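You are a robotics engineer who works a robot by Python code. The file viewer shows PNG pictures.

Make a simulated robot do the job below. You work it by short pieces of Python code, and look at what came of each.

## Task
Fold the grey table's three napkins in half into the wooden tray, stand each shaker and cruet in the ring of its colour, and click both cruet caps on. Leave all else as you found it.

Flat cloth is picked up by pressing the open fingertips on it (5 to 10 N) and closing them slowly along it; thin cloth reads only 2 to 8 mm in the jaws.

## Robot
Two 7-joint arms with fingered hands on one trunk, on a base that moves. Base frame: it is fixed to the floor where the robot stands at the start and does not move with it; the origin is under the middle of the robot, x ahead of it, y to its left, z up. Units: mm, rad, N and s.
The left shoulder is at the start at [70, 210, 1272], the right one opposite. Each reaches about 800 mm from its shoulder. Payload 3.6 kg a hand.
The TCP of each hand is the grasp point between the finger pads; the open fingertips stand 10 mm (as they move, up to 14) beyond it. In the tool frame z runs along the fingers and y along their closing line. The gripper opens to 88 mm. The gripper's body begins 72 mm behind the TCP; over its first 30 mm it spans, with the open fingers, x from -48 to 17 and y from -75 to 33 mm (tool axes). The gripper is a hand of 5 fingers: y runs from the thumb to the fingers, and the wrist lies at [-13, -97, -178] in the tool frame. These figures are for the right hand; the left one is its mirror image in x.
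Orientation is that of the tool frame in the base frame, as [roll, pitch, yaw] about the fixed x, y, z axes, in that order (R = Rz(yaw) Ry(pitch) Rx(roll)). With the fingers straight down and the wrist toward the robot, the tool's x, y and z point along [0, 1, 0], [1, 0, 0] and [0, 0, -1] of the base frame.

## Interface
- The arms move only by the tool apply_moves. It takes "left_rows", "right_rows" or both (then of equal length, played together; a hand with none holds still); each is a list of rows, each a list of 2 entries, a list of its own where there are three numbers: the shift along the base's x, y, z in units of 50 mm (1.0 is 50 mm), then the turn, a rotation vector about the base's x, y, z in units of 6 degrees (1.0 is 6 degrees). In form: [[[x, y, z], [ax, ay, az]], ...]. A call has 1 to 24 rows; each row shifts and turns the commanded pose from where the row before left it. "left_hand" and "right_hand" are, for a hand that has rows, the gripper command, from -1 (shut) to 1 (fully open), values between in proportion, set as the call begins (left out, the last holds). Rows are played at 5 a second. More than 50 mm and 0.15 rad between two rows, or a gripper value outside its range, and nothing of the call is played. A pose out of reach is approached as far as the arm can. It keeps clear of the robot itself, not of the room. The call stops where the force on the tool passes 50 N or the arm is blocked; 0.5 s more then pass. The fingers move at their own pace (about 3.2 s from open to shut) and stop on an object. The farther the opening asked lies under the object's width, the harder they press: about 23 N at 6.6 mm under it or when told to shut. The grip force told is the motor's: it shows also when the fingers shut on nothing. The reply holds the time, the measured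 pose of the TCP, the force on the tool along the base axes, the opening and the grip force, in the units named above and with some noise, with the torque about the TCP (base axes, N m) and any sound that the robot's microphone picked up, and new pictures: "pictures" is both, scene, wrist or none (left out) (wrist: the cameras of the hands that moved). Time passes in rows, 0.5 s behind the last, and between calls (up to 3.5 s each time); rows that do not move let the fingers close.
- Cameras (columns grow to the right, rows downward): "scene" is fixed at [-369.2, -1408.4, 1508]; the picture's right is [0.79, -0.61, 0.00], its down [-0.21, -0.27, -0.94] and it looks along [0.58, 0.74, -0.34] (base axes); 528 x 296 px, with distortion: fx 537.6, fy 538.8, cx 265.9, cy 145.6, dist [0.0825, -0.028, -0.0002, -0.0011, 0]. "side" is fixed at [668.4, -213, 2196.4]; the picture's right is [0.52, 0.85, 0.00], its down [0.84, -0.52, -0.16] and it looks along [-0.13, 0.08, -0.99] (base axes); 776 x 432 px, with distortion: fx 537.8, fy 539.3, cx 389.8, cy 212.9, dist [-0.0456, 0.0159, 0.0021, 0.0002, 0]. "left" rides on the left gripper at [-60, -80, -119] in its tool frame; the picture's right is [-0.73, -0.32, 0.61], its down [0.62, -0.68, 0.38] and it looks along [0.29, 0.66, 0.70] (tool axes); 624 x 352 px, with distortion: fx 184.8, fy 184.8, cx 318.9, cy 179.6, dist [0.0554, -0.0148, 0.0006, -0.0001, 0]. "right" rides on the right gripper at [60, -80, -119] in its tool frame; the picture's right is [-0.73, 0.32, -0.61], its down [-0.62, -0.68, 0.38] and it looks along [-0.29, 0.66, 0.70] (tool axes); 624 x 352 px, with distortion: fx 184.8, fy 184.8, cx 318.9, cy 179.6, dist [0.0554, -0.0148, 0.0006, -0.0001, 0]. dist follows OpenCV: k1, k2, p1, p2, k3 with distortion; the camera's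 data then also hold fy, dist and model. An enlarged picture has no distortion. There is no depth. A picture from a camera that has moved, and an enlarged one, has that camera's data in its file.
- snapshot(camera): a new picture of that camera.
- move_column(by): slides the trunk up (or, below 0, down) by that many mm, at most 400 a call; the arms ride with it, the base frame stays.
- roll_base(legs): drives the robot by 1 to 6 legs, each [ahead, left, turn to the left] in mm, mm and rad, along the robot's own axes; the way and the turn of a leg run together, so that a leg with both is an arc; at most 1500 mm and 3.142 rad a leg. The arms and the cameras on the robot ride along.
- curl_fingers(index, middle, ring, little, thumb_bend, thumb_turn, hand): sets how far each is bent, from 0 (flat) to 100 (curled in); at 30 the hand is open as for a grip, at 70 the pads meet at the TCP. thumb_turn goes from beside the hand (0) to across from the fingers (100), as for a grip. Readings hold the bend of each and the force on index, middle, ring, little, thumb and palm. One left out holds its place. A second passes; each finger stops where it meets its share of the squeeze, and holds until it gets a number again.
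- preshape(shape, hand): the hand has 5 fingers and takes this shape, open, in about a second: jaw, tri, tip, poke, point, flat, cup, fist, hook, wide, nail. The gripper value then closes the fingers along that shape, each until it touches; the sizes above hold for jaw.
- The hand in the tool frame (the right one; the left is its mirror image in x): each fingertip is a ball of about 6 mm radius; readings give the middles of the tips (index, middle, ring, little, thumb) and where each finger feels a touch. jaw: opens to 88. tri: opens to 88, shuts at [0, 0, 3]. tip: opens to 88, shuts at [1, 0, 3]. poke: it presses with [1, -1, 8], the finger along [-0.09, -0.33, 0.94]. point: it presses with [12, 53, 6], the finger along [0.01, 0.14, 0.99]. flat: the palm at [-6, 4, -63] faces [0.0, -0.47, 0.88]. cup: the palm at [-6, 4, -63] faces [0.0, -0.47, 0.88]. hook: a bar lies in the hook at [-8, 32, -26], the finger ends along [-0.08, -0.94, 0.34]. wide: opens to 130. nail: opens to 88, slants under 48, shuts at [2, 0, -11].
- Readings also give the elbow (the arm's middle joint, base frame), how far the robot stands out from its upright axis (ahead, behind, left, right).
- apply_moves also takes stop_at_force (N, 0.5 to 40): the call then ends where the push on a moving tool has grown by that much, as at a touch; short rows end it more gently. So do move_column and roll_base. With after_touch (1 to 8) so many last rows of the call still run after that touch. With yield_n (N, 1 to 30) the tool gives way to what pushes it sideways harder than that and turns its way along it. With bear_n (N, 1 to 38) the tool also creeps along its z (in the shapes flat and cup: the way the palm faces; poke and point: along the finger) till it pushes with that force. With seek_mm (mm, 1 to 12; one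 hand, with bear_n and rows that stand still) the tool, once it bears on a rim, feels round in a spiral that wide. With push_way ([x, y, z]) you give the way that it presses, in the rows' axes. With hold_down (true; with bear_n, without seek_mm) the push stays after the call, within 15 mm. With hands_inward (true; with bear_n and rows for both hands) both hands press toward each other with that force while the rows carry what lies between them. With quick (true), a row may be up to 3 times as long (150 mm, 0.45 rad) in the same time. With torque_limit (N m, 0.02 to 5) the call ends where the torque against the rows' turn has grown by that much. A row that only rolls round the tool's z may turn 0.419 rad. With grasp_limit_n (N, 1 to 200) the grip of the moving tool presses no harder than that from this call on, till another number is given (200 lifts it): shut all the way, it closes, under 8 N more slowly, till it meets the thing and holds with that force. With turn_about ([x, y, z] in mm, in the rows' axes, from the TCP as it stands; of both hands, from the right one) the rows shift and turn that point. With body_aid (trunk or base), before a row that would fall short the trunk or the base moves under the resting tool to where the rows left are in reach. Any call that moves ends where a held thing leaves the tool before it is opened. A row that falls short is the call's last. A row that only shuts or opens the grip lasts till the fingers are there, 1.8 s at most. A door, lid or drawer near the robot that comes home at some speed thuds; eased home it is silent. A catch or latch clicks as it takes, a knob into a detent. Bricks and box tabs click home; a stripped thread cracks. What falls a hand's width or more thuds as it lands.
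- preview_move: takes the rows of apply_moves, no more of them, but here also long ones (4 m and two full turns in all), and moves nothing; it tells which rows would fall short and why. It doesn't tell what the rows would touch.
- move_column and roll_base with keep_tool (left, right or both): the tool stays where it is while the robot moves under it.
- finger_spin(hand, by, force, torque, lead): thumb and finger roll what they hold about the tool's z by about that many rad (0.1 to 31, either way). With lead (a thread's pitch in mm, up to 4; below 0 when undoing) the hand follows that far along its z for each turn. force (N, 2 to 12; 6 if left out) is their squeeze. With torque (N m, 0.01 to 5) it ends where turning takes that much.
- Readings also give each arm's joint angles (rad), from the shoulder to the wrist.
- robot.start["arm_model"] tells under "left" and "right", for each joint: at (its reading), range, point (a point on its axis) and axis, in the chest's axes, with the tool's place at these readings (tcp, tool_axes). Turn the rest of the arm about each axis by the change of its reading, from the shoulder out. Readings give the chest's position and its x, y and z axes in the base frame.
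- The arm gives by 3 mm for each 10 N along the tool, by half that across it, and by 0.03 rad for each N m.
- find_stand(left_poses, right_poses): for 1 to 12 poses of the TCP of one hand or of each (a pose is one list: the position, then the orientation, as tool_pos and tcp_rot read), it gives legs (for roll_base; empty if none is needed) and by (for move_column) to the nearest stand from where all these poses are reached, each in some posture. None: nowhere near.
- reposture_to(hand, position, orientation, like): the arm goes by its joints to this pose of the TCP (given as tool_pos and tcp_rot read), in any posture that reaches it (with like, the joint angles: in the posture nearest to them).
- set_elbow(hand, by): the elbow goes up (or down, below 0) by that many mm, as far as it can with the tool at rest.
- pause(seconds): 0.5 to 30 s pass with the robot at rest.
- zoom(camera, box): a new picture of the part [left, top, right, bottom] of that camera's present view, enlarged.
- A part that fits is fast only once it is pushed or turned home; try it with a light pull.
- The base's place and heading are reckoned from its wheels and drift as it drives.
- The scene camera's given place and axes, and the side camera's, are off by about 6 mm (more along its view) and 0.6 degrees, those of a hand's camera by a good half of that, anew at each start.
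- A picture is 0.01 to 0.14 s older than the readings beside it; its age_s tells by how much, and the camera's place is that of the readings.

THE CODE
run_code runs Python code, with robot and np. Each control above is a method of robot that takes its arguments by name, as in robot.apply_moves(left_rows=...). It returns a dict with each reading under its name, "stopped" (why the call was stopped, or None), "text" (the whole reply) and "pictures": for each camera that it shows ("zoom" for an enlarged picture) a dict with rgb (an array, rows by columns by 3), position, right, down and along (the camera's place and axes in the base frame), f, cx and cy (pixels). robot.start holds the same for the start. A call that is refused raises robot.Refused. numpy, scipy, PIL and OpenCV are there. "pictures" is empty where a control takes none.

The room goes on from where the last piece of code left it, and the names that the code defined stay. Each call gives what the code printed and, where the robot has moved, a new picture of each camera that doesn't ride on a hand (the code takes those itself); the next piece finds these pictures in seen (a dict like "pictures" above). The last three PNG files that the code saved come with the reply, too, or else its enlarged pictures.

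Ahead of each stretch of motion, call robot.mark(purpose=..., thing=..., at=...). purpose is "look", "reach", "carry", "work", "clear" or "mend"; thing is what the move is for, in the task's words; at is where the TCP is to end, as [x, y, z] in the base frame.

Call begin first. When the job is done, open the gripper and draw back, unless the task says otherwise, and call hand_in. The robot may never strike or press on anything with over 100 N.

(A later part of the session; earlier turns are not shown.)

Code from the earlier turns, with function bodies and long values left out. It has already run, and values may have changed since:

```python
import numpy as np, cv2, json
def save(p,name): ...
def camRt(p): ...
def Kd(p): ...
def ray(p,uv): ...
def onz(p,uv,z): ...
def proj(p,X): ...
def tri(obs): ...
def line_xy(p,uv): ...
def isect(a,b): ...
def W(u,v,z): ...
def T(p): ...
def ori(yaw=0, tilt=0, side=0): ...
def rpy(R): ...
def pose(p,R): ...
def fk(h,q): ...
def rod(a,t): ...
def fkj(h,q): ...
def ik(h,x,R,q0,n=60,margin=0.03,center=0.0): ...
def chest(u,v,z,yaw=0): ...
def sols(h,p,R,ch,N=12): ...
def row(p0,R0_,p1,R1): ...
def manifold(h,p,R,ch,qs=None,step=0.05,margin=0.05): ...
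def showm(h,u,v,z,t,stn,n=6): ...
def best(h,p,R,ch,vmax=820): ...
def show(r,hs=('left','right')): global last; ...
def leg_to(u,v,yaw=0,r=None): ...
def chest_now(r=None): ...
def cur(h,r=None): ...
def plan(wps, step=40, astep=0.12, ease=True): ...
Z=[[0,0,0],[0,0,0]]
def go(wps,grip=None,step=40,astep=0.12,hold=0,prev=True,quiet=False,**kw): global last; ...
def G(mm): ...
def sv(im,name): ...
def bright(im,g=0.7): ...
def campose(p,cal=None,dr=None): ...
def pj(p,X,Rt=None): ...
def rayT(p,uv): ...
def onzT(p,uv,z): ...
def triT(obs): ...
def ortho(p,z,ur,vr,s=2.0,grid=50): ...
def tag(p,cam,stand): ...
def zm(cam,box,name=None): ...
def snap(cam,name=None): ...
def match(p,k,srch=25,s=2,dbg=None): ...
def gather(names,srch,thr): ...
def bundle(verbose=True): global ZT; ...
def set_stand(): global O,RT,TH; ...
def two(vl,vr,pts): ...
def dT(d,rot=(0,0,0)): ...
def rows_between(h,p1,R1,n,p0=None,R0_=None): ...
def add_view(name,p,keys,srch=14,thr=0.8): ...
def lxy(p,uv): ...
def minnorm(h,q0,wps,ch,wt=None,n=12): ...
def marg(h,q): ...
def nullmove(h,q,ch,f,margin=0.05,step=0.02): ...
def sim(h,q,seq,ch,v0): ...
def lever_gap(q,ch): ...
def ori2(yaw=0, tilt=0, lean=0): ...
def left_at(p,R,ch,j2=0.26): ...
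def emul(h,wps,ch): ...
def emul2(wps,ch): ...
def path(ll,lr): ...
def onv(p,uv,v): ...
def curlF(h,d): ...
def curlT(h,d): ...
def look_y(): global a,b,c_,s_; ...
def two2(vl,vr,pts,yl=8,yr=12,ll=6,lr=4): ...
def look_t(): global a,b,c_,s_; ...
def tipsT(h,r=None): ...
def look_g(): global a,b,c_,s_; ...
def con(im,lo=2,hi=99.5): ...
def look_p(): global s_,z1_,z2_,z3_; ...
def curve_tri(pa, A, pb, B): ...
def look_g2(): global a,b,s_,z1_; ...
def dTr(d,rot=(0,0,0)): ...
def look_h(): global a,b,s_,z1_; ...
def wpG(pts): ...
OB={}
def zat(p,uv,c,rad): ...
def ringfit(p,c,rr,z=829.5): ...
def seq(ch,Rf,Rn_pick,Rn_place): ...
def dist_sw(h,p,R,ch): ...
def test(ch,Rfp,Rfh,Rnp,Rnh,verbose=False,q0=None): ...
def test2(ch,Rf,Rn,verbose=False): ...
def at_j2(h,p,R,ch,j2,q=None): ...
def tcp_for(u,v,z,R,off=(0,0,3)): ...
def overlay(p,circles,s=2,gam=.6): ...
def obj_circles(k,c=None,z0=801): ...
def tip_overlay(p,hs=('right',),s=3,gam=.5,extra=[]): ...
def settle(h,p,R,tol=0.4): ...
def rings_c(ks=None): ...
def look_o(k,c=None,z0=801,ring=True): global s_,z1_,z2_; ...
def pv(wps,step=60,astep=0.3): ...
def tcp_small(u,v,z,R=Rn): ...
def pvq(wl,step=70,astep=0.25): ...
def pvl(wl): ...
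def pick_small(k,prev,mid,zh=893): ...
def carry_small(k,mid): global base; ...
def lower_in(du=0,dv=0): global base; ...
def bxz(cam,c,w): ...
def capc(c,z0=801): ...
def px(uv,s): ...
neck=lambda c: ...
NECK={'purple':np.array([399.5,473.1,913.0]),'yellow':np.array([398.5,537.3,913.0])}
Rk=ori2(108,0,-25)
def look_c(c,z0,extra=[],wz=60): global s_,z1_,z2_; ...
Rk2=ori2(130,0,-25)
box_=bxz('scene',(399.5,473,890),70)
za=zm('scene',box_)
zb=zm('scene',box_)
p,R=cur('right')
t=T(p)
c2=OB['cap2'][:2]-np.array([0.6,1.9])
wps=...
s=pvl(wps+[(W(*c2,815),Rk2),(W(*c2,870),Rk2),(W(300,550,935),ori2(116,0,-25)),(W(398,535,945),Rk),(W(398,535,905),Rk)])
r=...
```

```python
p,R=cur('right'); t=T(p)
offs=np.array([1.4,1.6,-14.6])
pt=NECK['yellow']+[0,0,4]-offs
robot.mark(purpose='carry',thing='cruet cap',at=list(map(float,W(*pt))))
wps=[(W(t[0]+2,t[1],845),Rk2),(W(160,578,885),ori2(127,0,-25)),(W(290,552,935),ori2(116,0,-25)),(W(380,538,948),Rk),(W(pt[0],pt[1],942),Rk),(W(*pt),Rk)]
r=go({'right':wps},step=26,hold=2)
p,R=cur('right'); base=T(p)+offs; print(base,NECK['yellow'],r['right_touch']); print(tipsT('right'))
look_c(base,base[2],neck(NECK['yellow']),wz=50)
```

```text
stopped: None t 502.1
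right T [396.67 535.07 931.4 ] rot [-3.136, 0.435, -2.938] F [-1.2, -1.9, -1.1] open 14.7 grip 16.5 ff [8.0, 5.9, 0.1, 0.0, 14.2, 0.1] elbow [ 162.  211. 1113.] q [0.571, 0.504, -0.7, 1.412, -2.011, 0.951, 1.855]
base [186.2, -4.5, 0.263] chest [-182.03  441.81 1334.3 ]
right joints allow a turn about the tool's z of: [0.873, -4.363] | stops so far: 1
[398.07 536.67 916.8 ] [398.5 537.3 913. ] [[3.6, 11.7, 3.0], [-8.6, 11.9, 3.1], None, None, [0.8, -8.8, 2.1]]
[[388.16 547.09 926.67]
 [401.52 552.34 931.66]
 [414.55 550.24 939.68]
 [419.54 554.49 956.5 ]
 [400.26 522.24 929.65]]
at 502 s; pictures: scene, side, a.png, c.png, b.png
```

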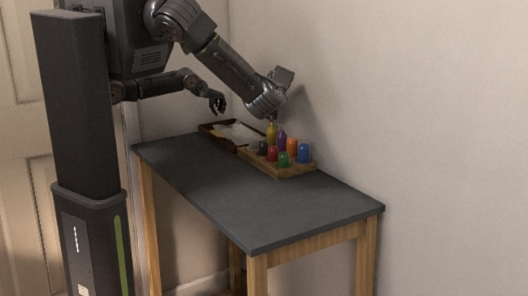

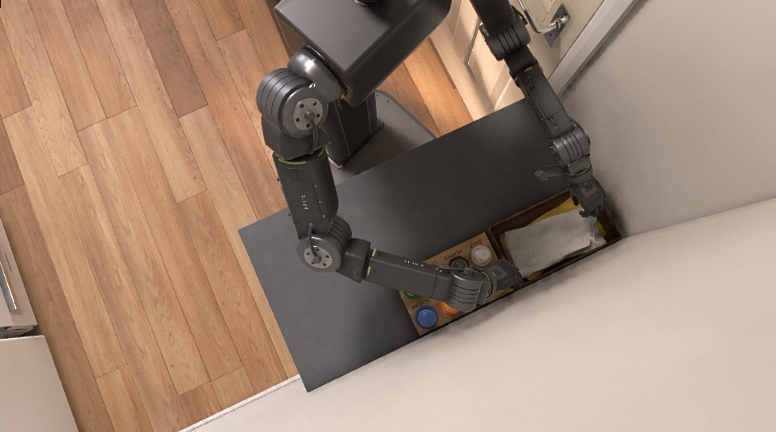

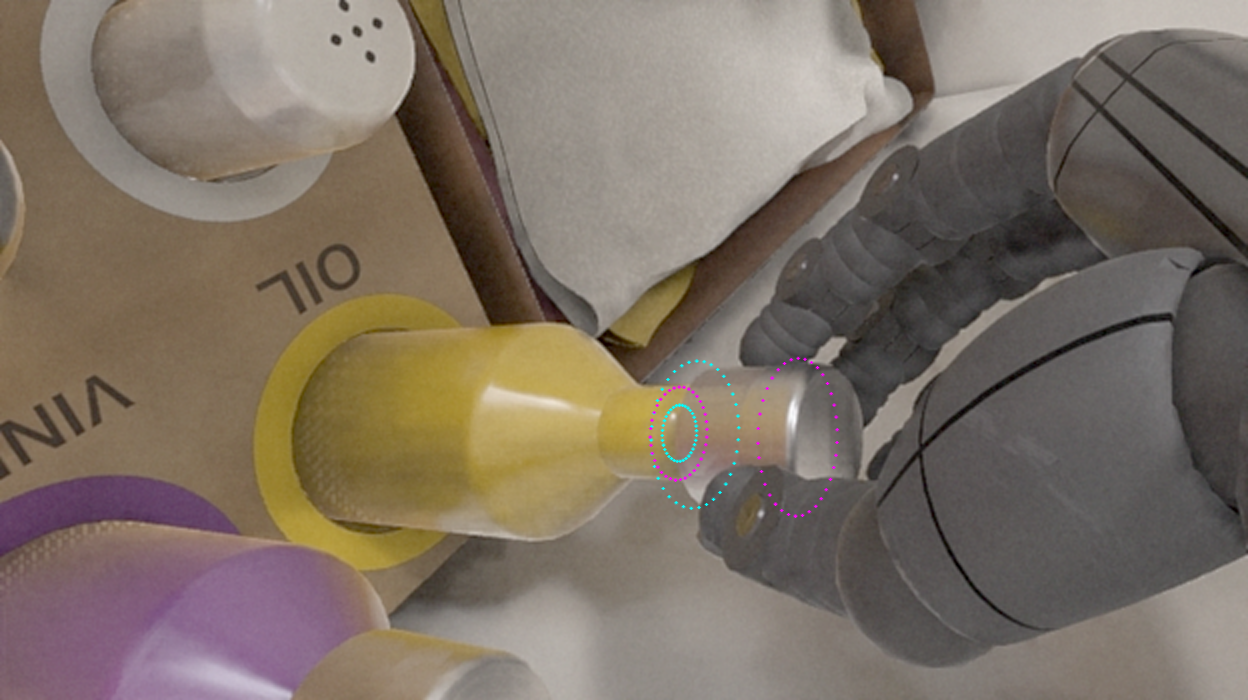

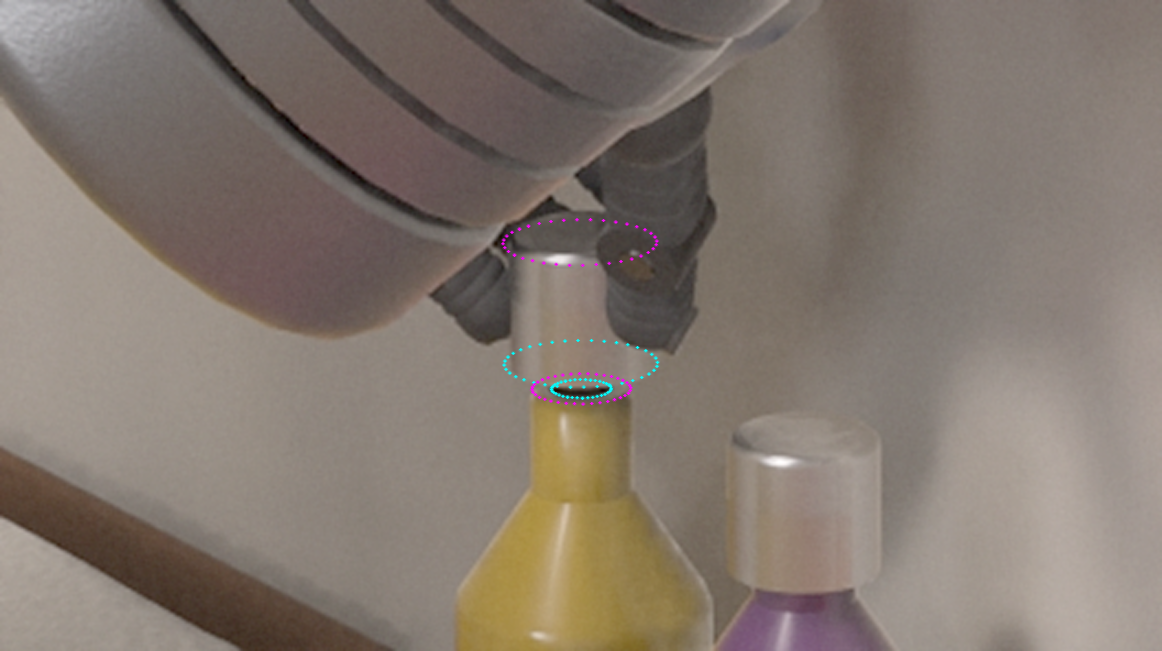

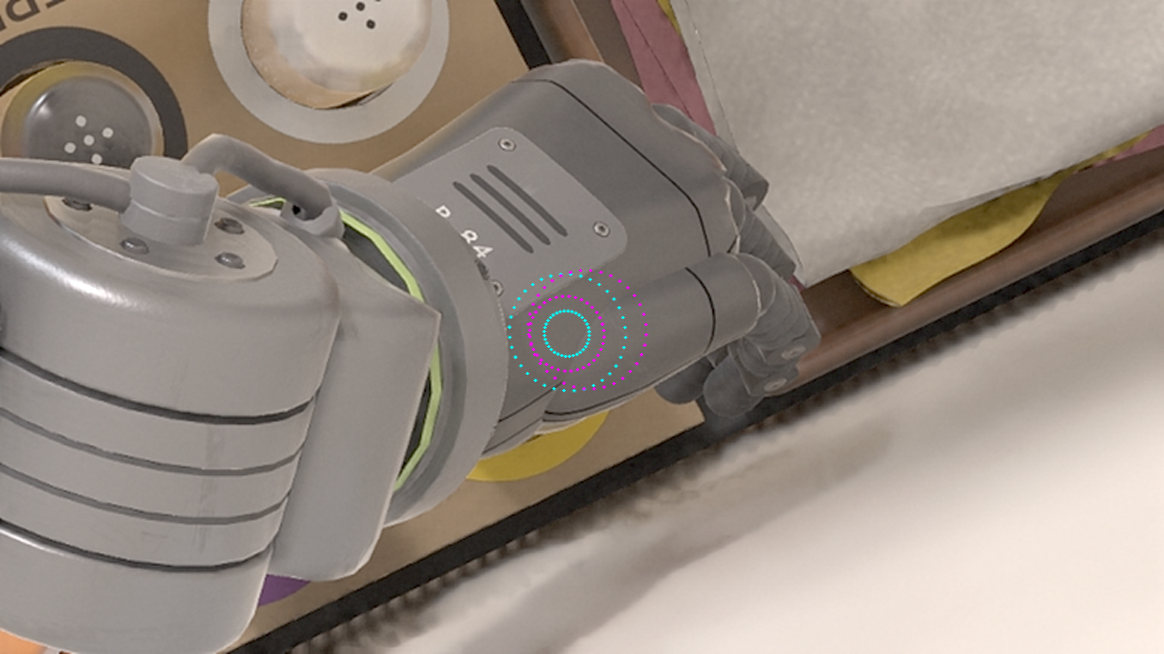

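```python
robot.mark(purpose='work',thing='cruet cap',at=list(map(float,W(396.7,536,913))))
r=robot.apply_moves(right_rows=[dT([-0.1,0.7,-1.5])]+[dT([0,0,-2])]*11,stop_at_force=6); show(r,['right']); print(r['right_wrist_torque'],r['right_touch'])
p,R=cur('right'); base=T(p)+offs; print(base)
if base[2]<903.5:
    r=robot.apply_moves(right_rows=[dT([0,-0.05,-1.5])]*7+[Z],stop_at_force=28); show(r,['right']); print(r['right_wrist_torque'],r['right_touch'])
    p,R=cur('right'); base=T(p)+offs; print(base)
look_c(base,base[2],neck(NECK['yellow']),wz=50)
```

```text
stopped: stopped in row 12 (right hand): the force on the tool changed by as much as was asked; the commanded pose now lies on the row's line, as far along as the tool got t 504.9
right T [396.75 536.09 915.6 ] rot [-3.14, 0.436, -2.938] F [-0.9, -1.0, 0.2] open 14.7 grip 23.0 ff [13.7, 9.7, 0.1, 0.0, 18.9, 0.1] elbow [ 160.  216. 1109.] q [0.56, 0.485, -0.705, 1.363, -2.0, 0.918, 1.812]
base [186.2, -4.5, 0.263] chest [-182.04  441.91 1334.2 ]
right joints allow a turn about the tool's z of: [1.047, -4.363] | stops so far: 1 | stopped in row 12 (right hand): the force on the tool changed by as much as was asked; the commanded pose now lies on the row's line, as far along as the tool got
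[0.19, -0.18, -0.05] [[3.1, 11.6, 3.2], [-8.9, 12.5, 2.7], None, None, [-0.7, -8.9, 0.9]]
[398.15 537.69 901.  ]
stopped: None t 506.6
right T [396.  536.5 912.4] rot [3.14, 0.443, -2.942] F [-2.4, -2.8, 14.5] open 15.8 grip 23.4 ff [15.2, 10.6, 0.0, 0.0, 21.9, 0.0] elbow [ 158.  217. 1108.] q [0.559, 0.476, -0.703, 1.34, -1.991, 0.902, 1.791]
base [186.2, -4.5, 0.263] chest [-185.25  440.93 1334.5 ]
right joints allow a turn about the tool's z of: [1.047, -4.363] | stops so far: 1
[0.28, -0.16, -0.01] [[0.7, 10.6, 2.0], [-9.2, 12.9, 2.4], None, None, [-0.6, -9.0, 1.1]]
[397.4 538.1 897.8]
at 507 s; pictures: scene, side, a.png, c.png, b.png
```

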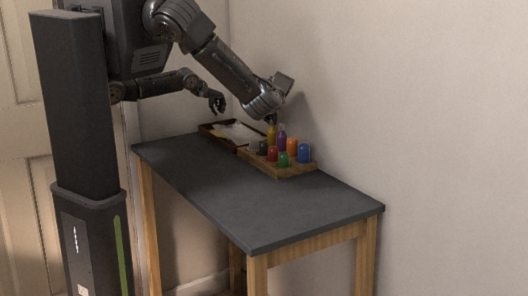

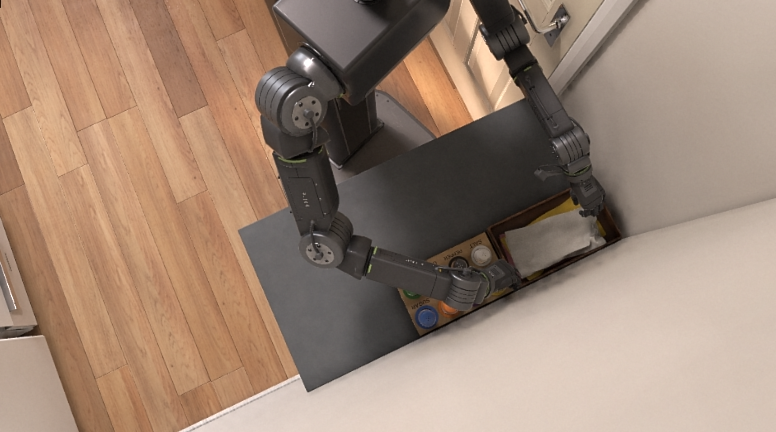

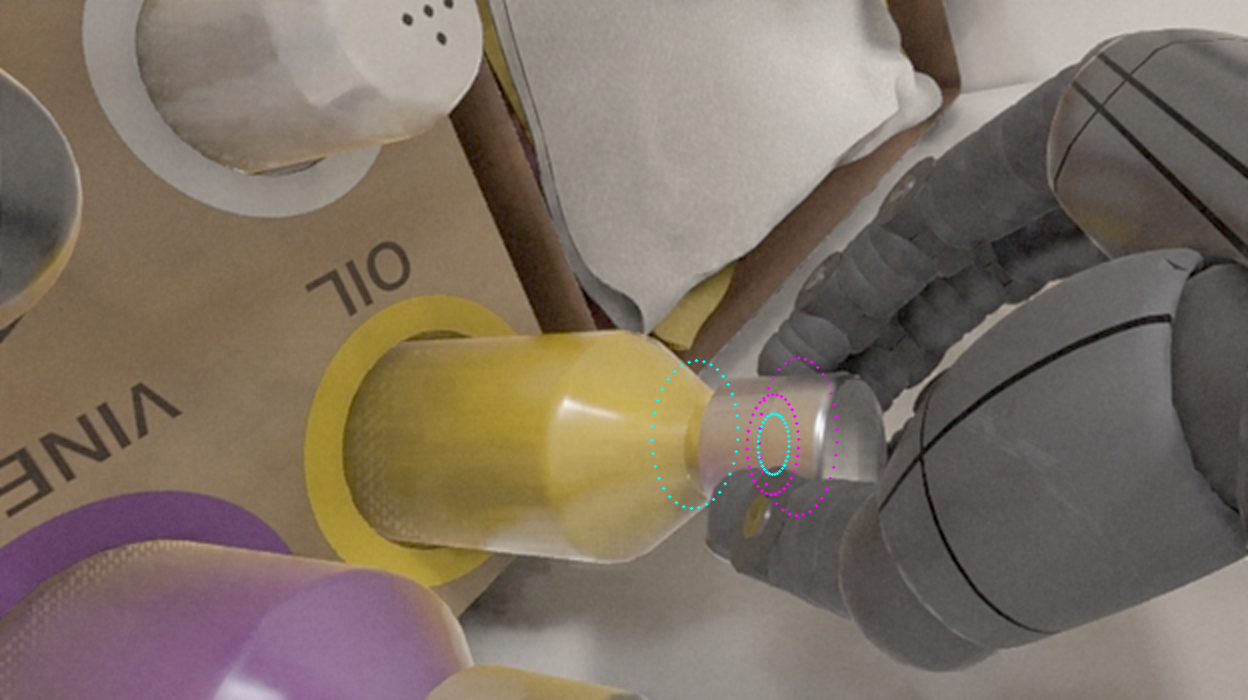

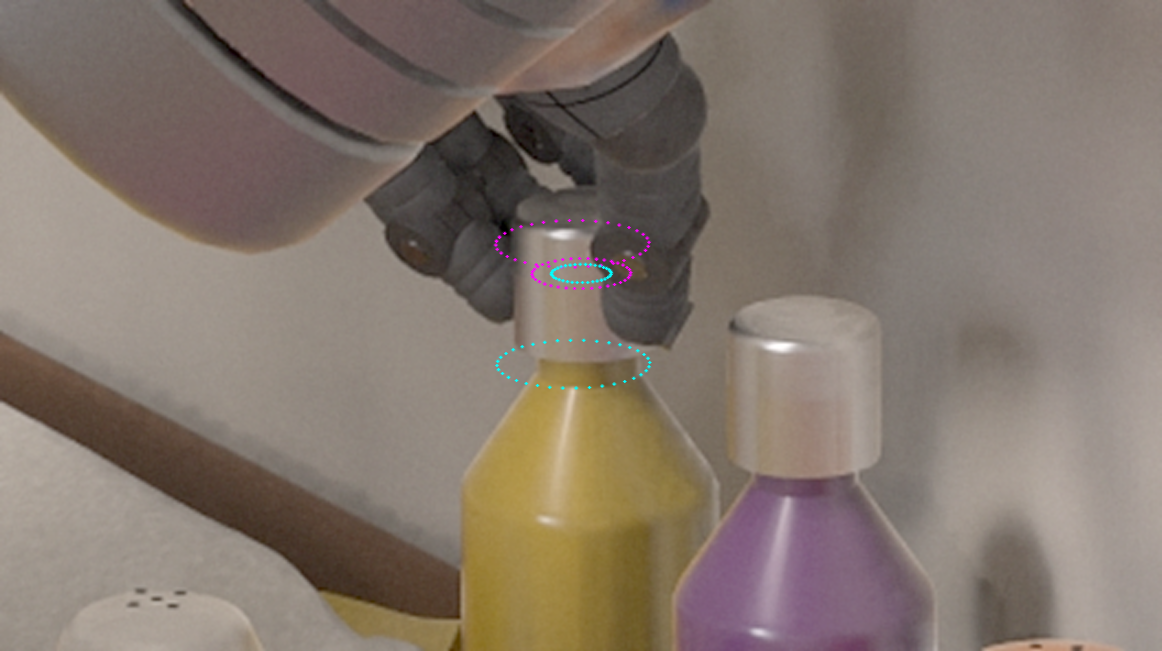

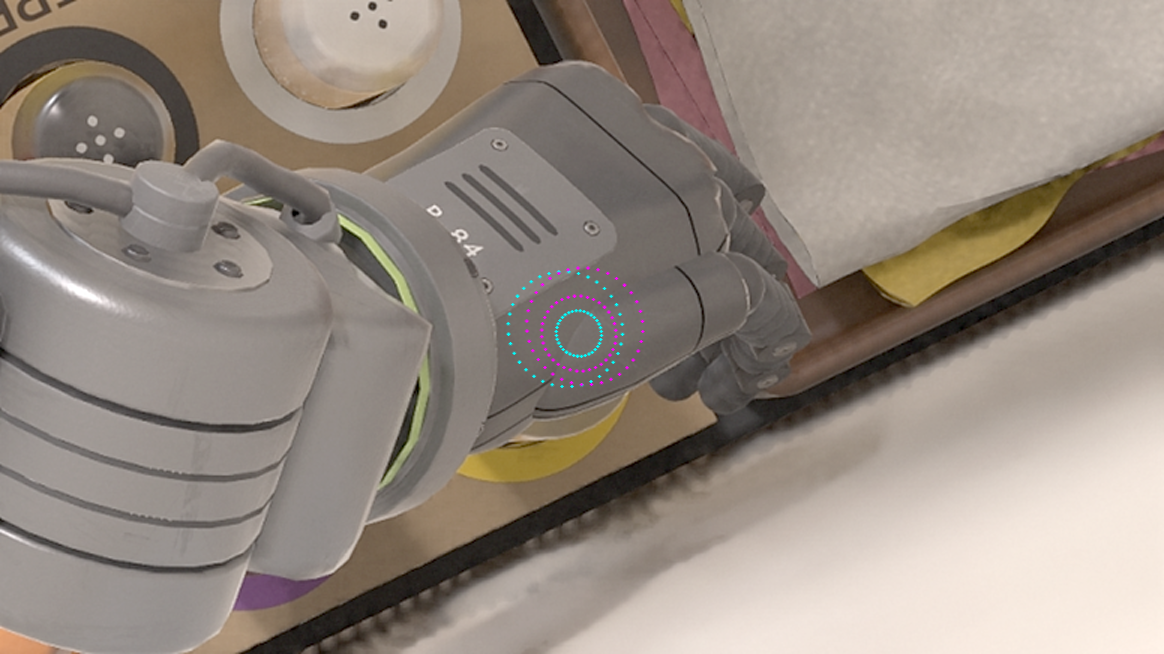

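```python
r=robot.apply_moves(right_rows=[dT([0,0,-1.5])]*4+[Z],stop_at_force=18); show(r,['right']); print(r['right_wrist_torque'],r['right_touch'])
p,R=cur('right'); base=T(p)+offs; print(base)
look_c(base,base[2],neck(NECK['yellow']),wz=50)
```

```text
stopped: None t 507.9
right T [395.71 535.56 907.4 ] rot [3.14, 0.443, -2.942] F [-3.3, -4.1, 18.2] open 14.5 grip 23.0 ff [11.8, 9.6, 0.2, 0.0, 22.7, 0.0] elbow [ 158.  218. 1107.] q [0.555, 0.471, -0.705, 1.323, -1.988, 0.894, 1.773]
base [186.2, -4.5, 0.263] chest [-186.21  440.52 1334.4 ]
right joints allow a turn about the tool's z of: [1.047, -4.363] | stops so far: 1
[0.31, -0.17, 0.0] [[4.3, 9.5, 2.9], [-10.6, 13.2, 2.8], None, None, [-2.0, -8.2, 0.6]]
[397.11 537.16 892.8 ]
at 508 s; pictures: scene, side, a.png, c.png, b.png
```

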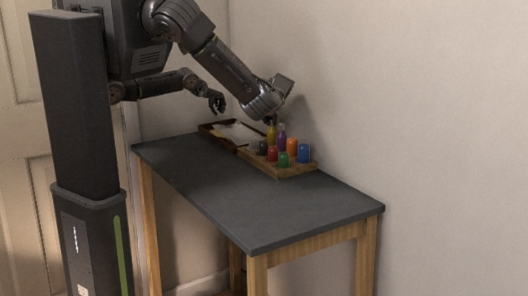

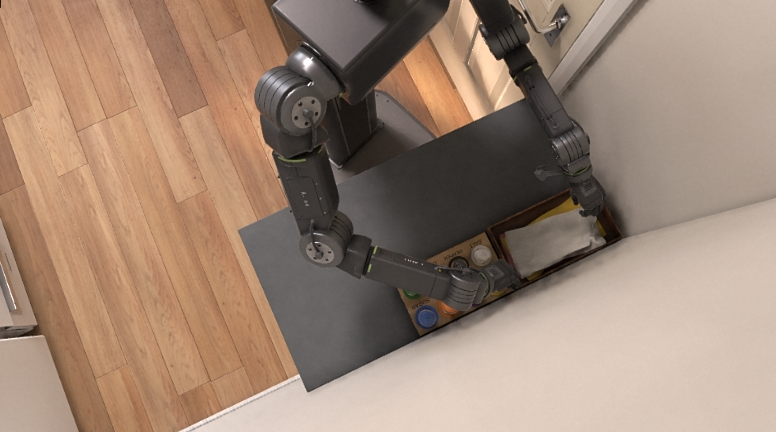

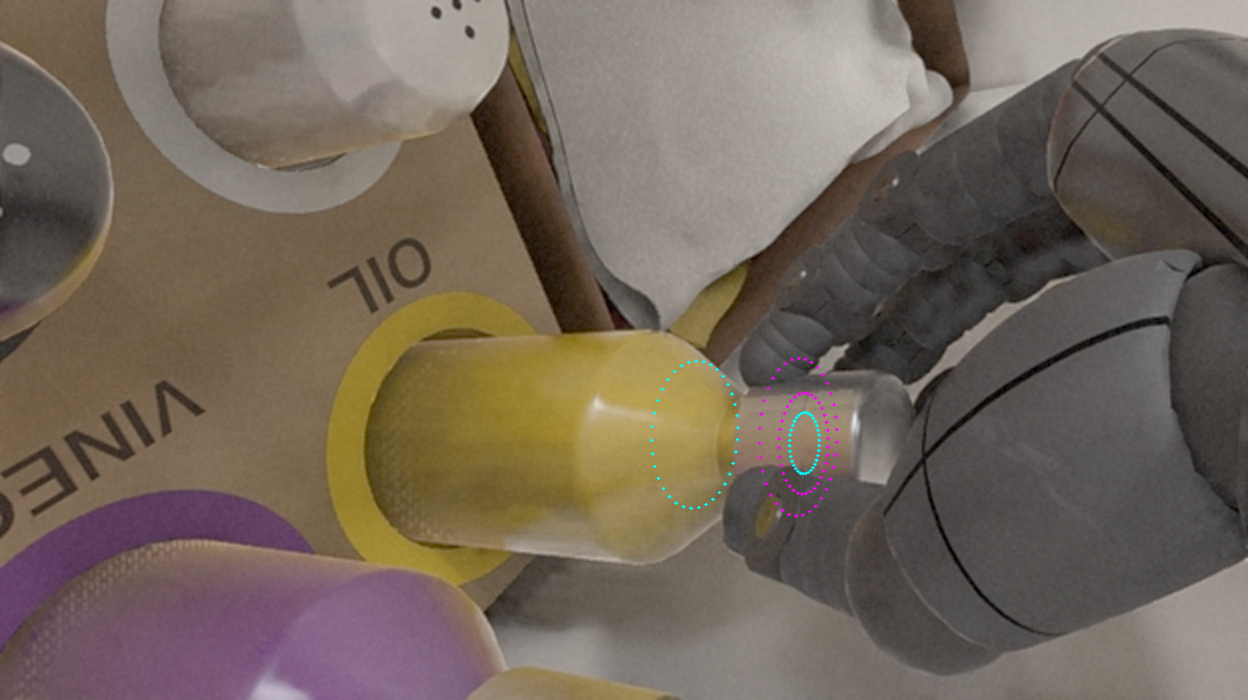

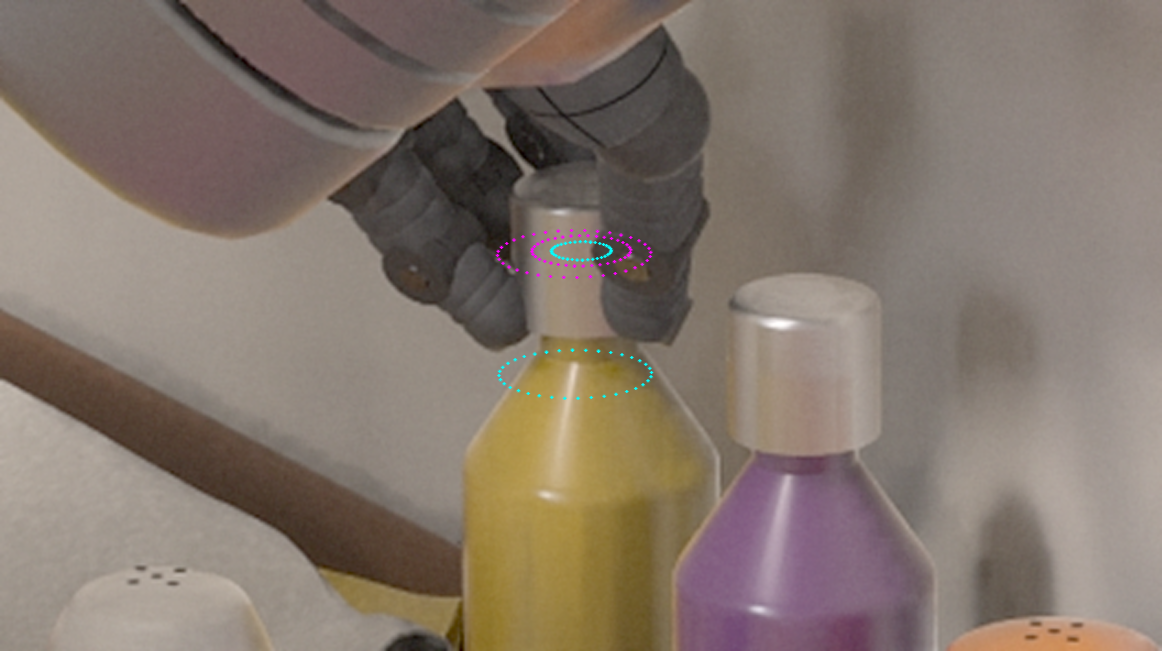

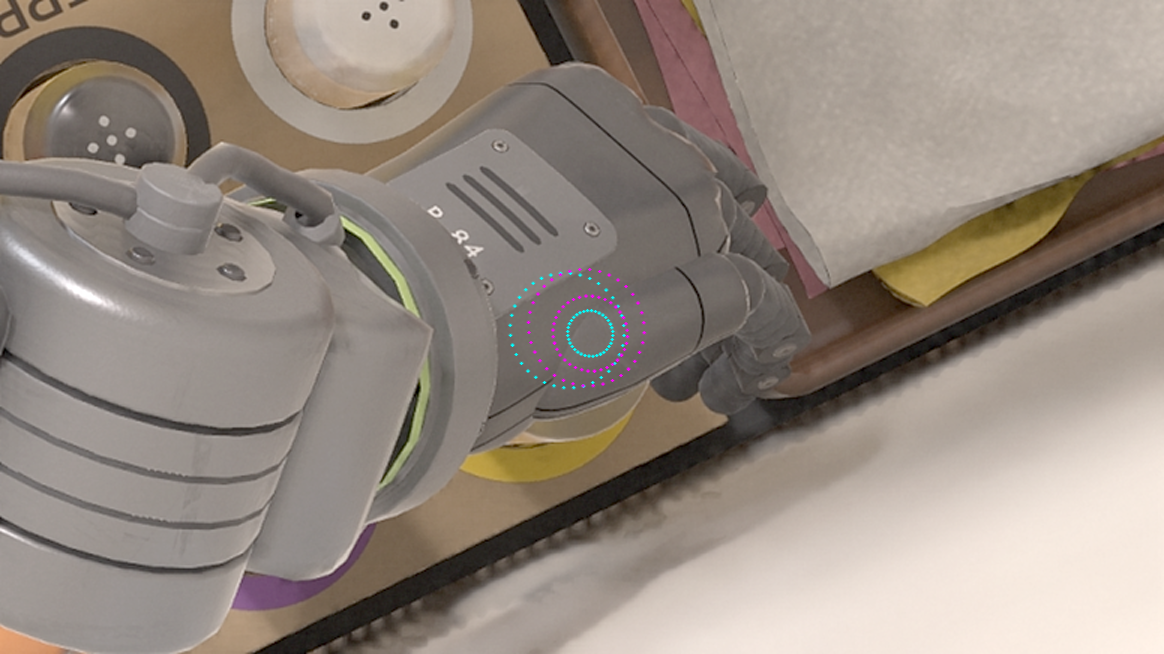

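```python
robot.mark(purpose='mend',thing='cruet cap',at=list(map(float,W(397.5,536.5,938))))
r=robot.apply_moves(right_rows=[dT([0,0,4.2])]*2+[Z],right_hand=G(35)); show(r,['right']); print(tipsT('right'))
if max(r['right_finger forces'])<1:
    r=go({'right':[(W(397.3,536.5,939),Rk)]},step=10,hold=1)
print(tipsT('right'))
look_c(NECK['yellow'],901.5,[],wz=50)
```

```text
stopped: None t 509.0
right T [396.73 536.28 907.4 ] rot [-3.138, 0.436, -2.939] F [-0.9, -1.4, -1.2] open 33.0 grip 0.0 ff [0.0, 0.0, 0.0, 0.0, 0.0, 0.0] elbow [ 158.  217. 1107.] q [0.555, 0.476, -0.707, 1.337, -1.995, 0.902, 1.789]
base [186.3, -4.4, 0.263] chest [-182.23  441.79 1334.3 ]
right joints allow a turn about the tool's z of: [1.047, -4.363] | stops so far: 1
[[385.21 557.53 901.22]
 [400.16 562.25 908.31]
 [408.86 564.92 916.96]
 [416.08 568.18 931.77]
 [406.6  513.2  905.63]]
stopped: None t 510.5
right T [397.29 535.84 939.  ] rot [-3.138, 0.436, -2.939] F [-0.7, -1.5, -1.4] open 34.1 grip 0.1 ff [0.0, 0.0, 0.1, 0.0, 0.1, 0.0] elbow [ 164.  210. 1115.] q [0.576, 0.51, -0.696, 1.428, -2.011, 0.962, 1.869]
base [186.2, -4.5, 0.263] chest [-182.12  441.7  1334.3 ]
right joints allow a turn about the tool's z of: [0.873, -4.363] | stops so far: 1
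[[387.59 556.53 932.78]
 [398.34 562.19 938.8 ]
 [410.39 565.43 949.24]
 [416.33 569.43 963.81]
 [405.9  512.98 937.04]]
at 511 s; pictures: scene, side, a.png, c.png, b.png
```

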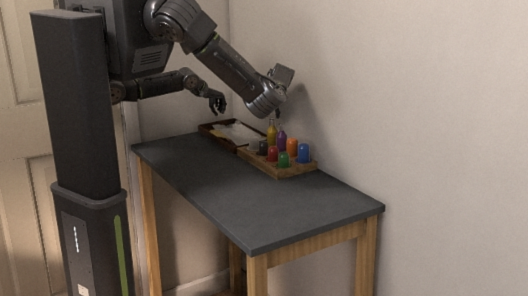

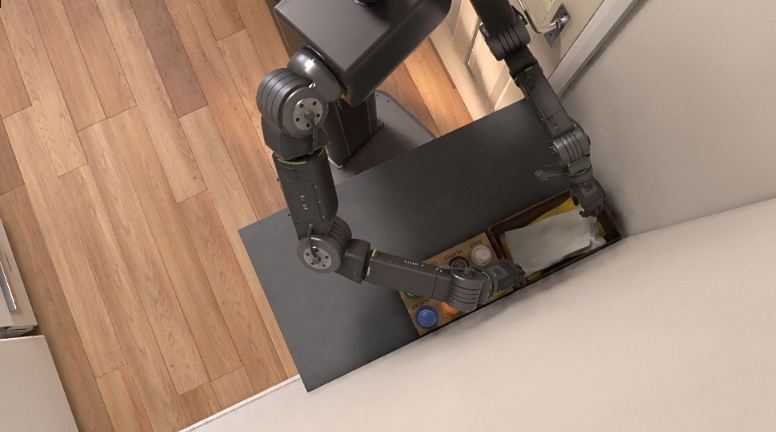

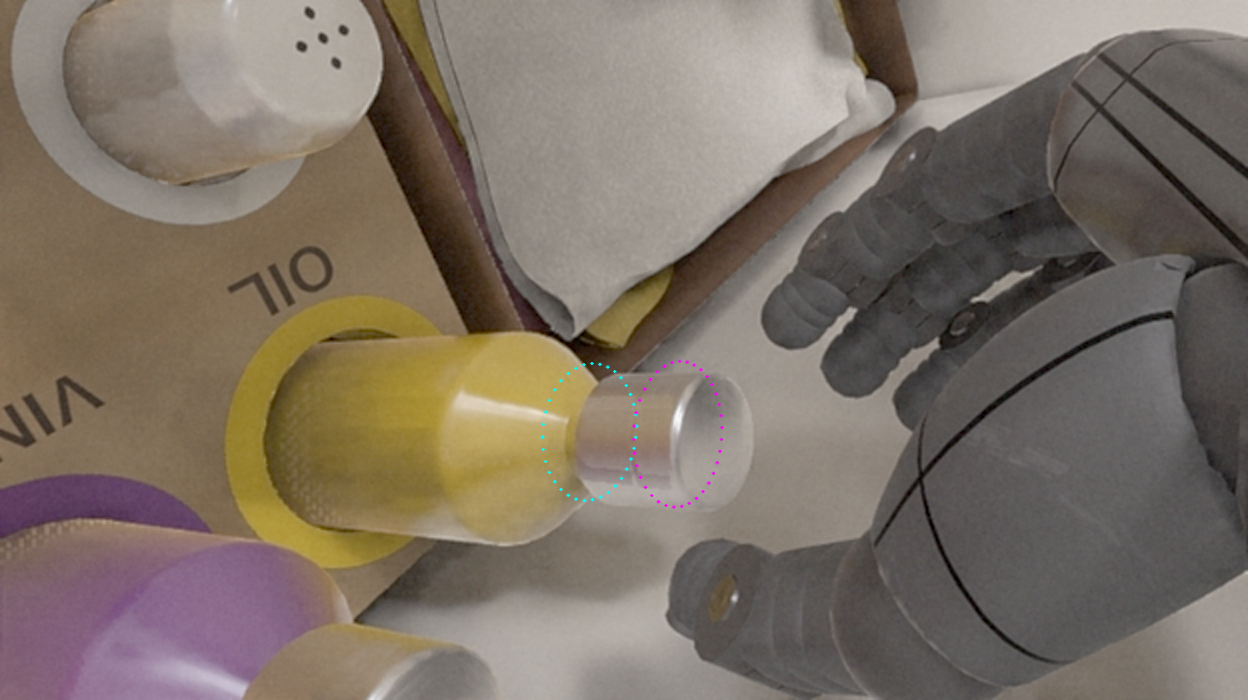

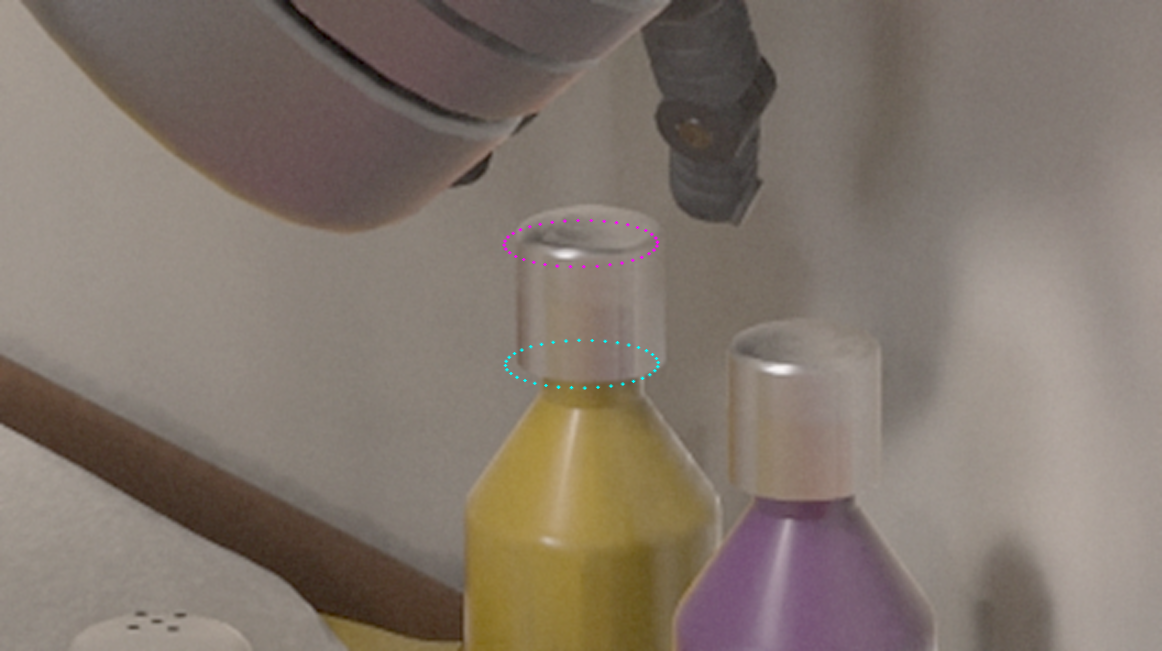

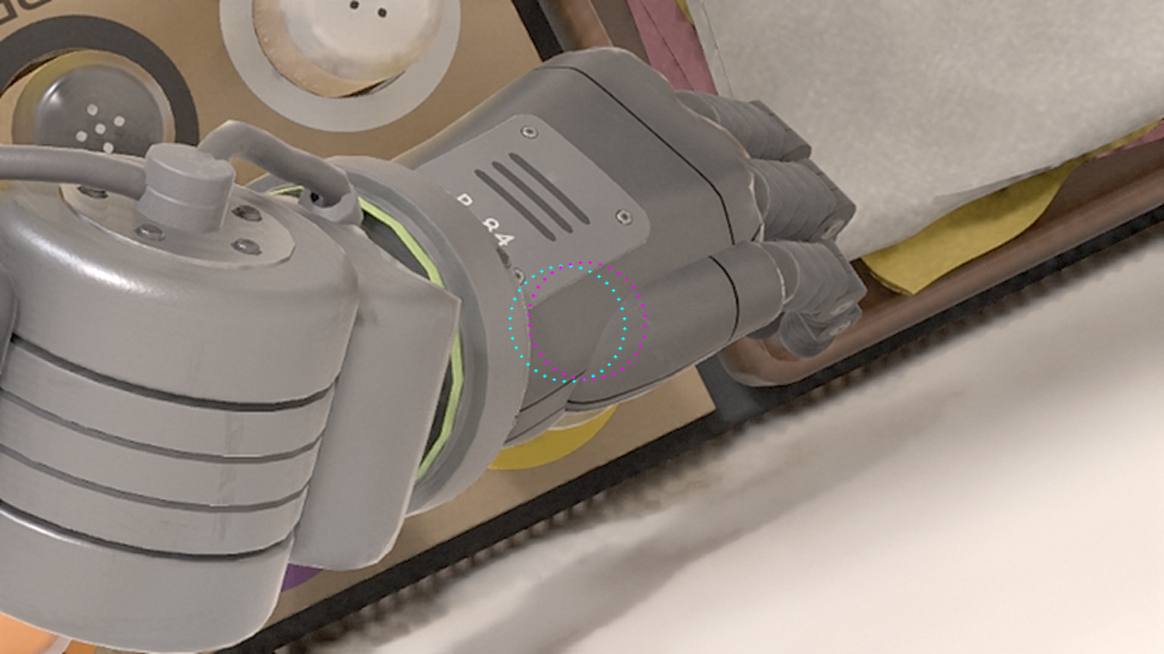

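```python
robot.mark(purpose='work',thing='cruet cap',at=list(map(float,W(399.2,536.3,931))))
r=robot.apply_moves(right_rows=[dT([1.9,0.3,1.5])]+[Z]*5,right_hand=-1); show(r,['right']); print(tipsT('right'))
r=robot.apply_moves(right_rows=[dT([0,0,-1.5])]*8,stop_at_force=5); show(r,['right']); print(tipsT('right'),r['right_touch'])
look_c((400,536.9),902.5,[],wz=50)
```

```text
stopped: None t 512.4
right T [399.07 536.96 940.5 ] rot [-3.138, 0.436, -2.939] F [-0.8, -1.4, -0.9] open 0.0 grip 3.0 ff [0.0, 0.0, 0.0, 0.0, 0.0, 0.0] elbow [ 165.  211. 1115.] q [0.585, 0.506, -0.698, 1.421, -2.009, 0.965, 1.869]
base [186.2, -4.5, 0.263] chest [-182.03  441.81 1334.3 ]
right joints allow a turn about the tool's z of: [0.873, -4.363] | stops so far: 1
[[395.43 536.48 934.74]
 [408.5  541.63 941.82]
 [418.02 547.1  950.24]
 [424.36 549.33 965.17]
 [402.93 532.01 938.31]]
stopped: stopped in row 7 (right hand): the force on the tool changed by as much as was asked; the commanded pose now lies on the row's line, as far along as the tool got t 514.2
right T [399.16 536.16 936.3 ] rot [-3.138, 0.435, -2.939] F [-1.0, -2.0, -0.8] open 0.0 grip 3.1 ff [0.0, 0.0, 0.0, 0.0, 0.0, 0.0] elbow [ 164.  212. 1114.] q [0.579, 0.504, -0.698, 1.412, -2.005, 0.958, 1.859]
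base [186.2, -4.5, 0.263] chest [-181.83  441.83 1334.2 ]
right joints allow a turn about the tool's z of: [0.873, -4.363] | stops so far: 1 | stopped in row 7 (right hand): the force on the tool changed by as much as was asked; the commanded pose now lies on the row's line, as far along as the tool got
Traceback (most recent call last):
  File "code225", line 3, in <module>
    r=robot.apply_moves(right_rows=[dT([0,0,-1.5])]*8,stop_at_force=5); show(r,['right']); print(tipsT('right'),r['right_touch'])
                                                                                                                ~^^^^^^^^^^^^^^^
KeyError: 'right_touch'
at 514 s; pictures: scene, side
```

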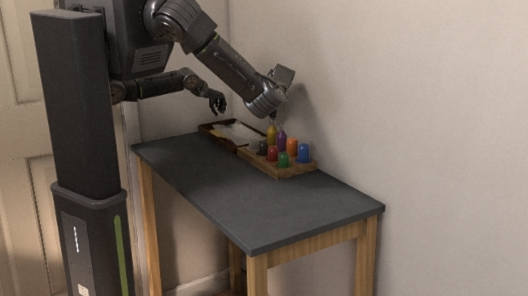

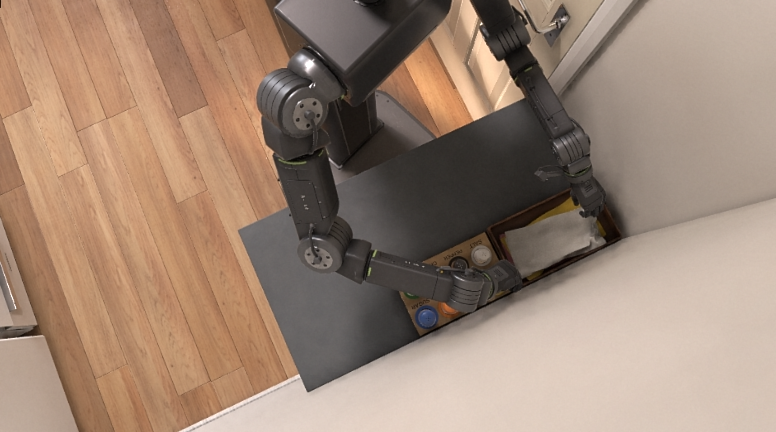

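```python
print(tipsT('right'))
look_c((400,536.9),902.5,[],wz=50)
```

```text
[[395.4  536.39 931.25]
 [408.59 540.84 937.61]
 [418.43 544.93 946.07]
 [424.47 548.55 960.94]
 [402.4  531.01 934.8 ]]
at 514 s; pictures: a.png, c.png, b.png
```

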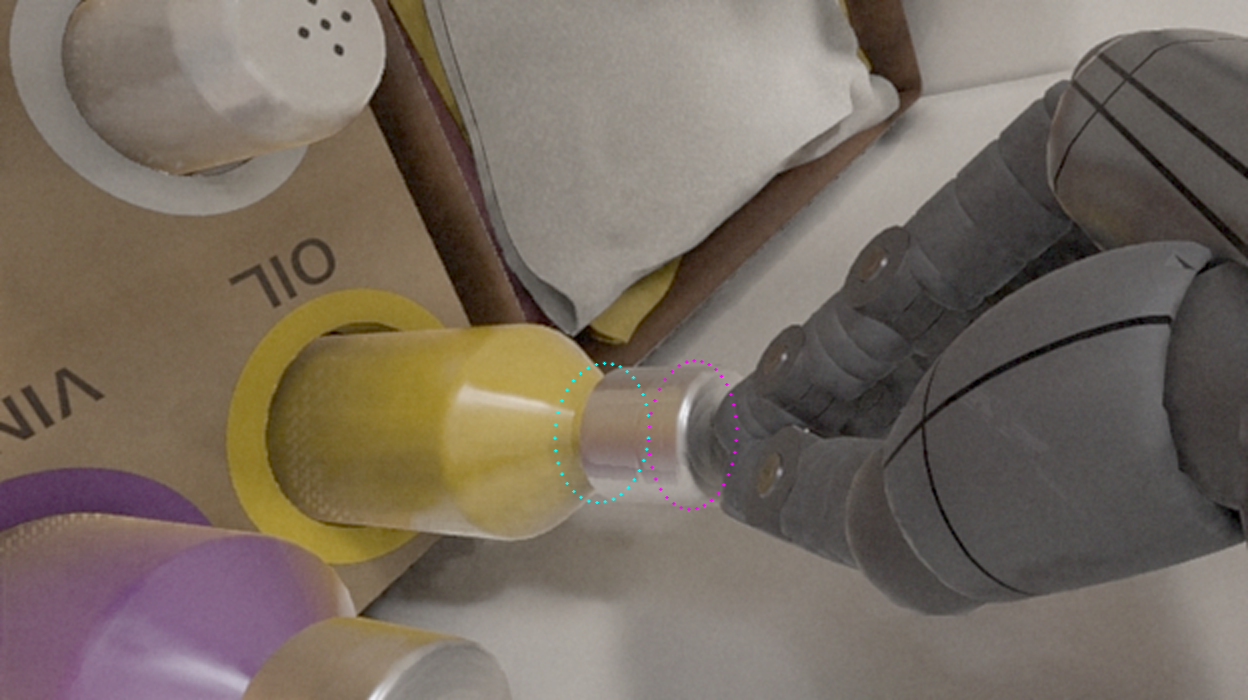

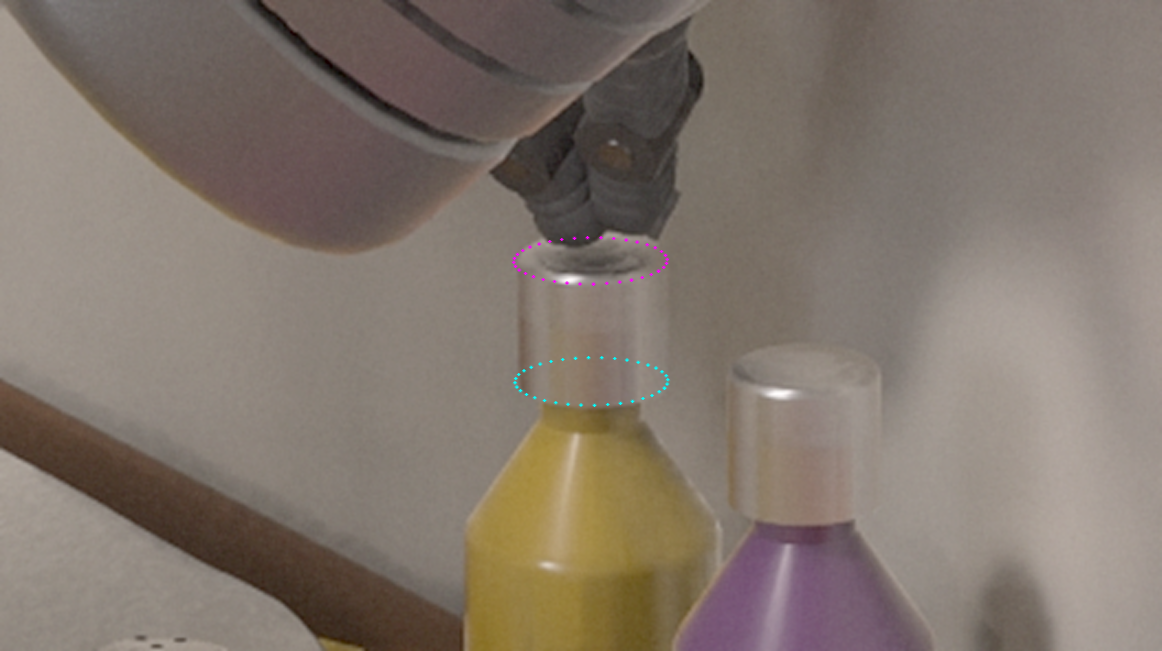

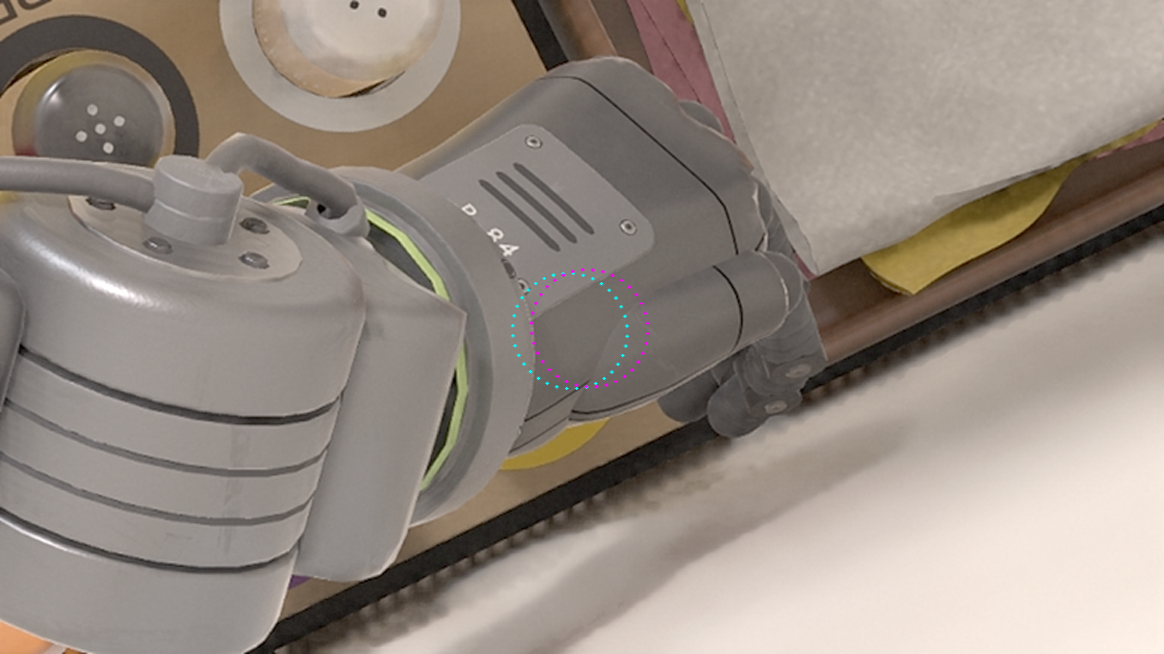

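```python
r=robot.apply_moves(right_rows=[dT([1.4,1.8,-1])]+[dT([0.04,0,-2])]*9+[Z],stop_at_force=30); show(r,['right']); print(r['right_wrist_torque'],r.get('right_touch')); print(tipsT('right'))
look_c((400,536.9),900.5,[],wz=50)
```

```text
stopped: None t 516.9
right T [396.5  541.69 931.4 ] rot [3.14, 0.443, -2.942] F [-6.2, 0.0, 28.0] open 0.0 grip 2.9 ff [31.6, 0.0, 0.1, 0.0, 0.1, 0.0] elbow [ 164.  219. 1113.] q [0.583, 0.48, -0.703, 1.368, -2.0, 0.937, 1.831]
base [186.2, -4.4, 0.263] chest [-188.61  441.25 1334.5 ]
right joints allow a turn about the tool's z of: [1.047, -4.363] | heard: snap | stops so far: 1
[0.17, 0.02, -0.01] [[7.1, -3.6, 5.0], None, None, None, None]
[[394.22 534.53 928.75]
 [405.42 545.24 933.84]
 [415.72 550.38 941.35]
 [421.67 553.88 956.29]
 [403.6  534.23 931.16]]
at 517 s; pictures: scene, side, a.png, c.png, b.png
```

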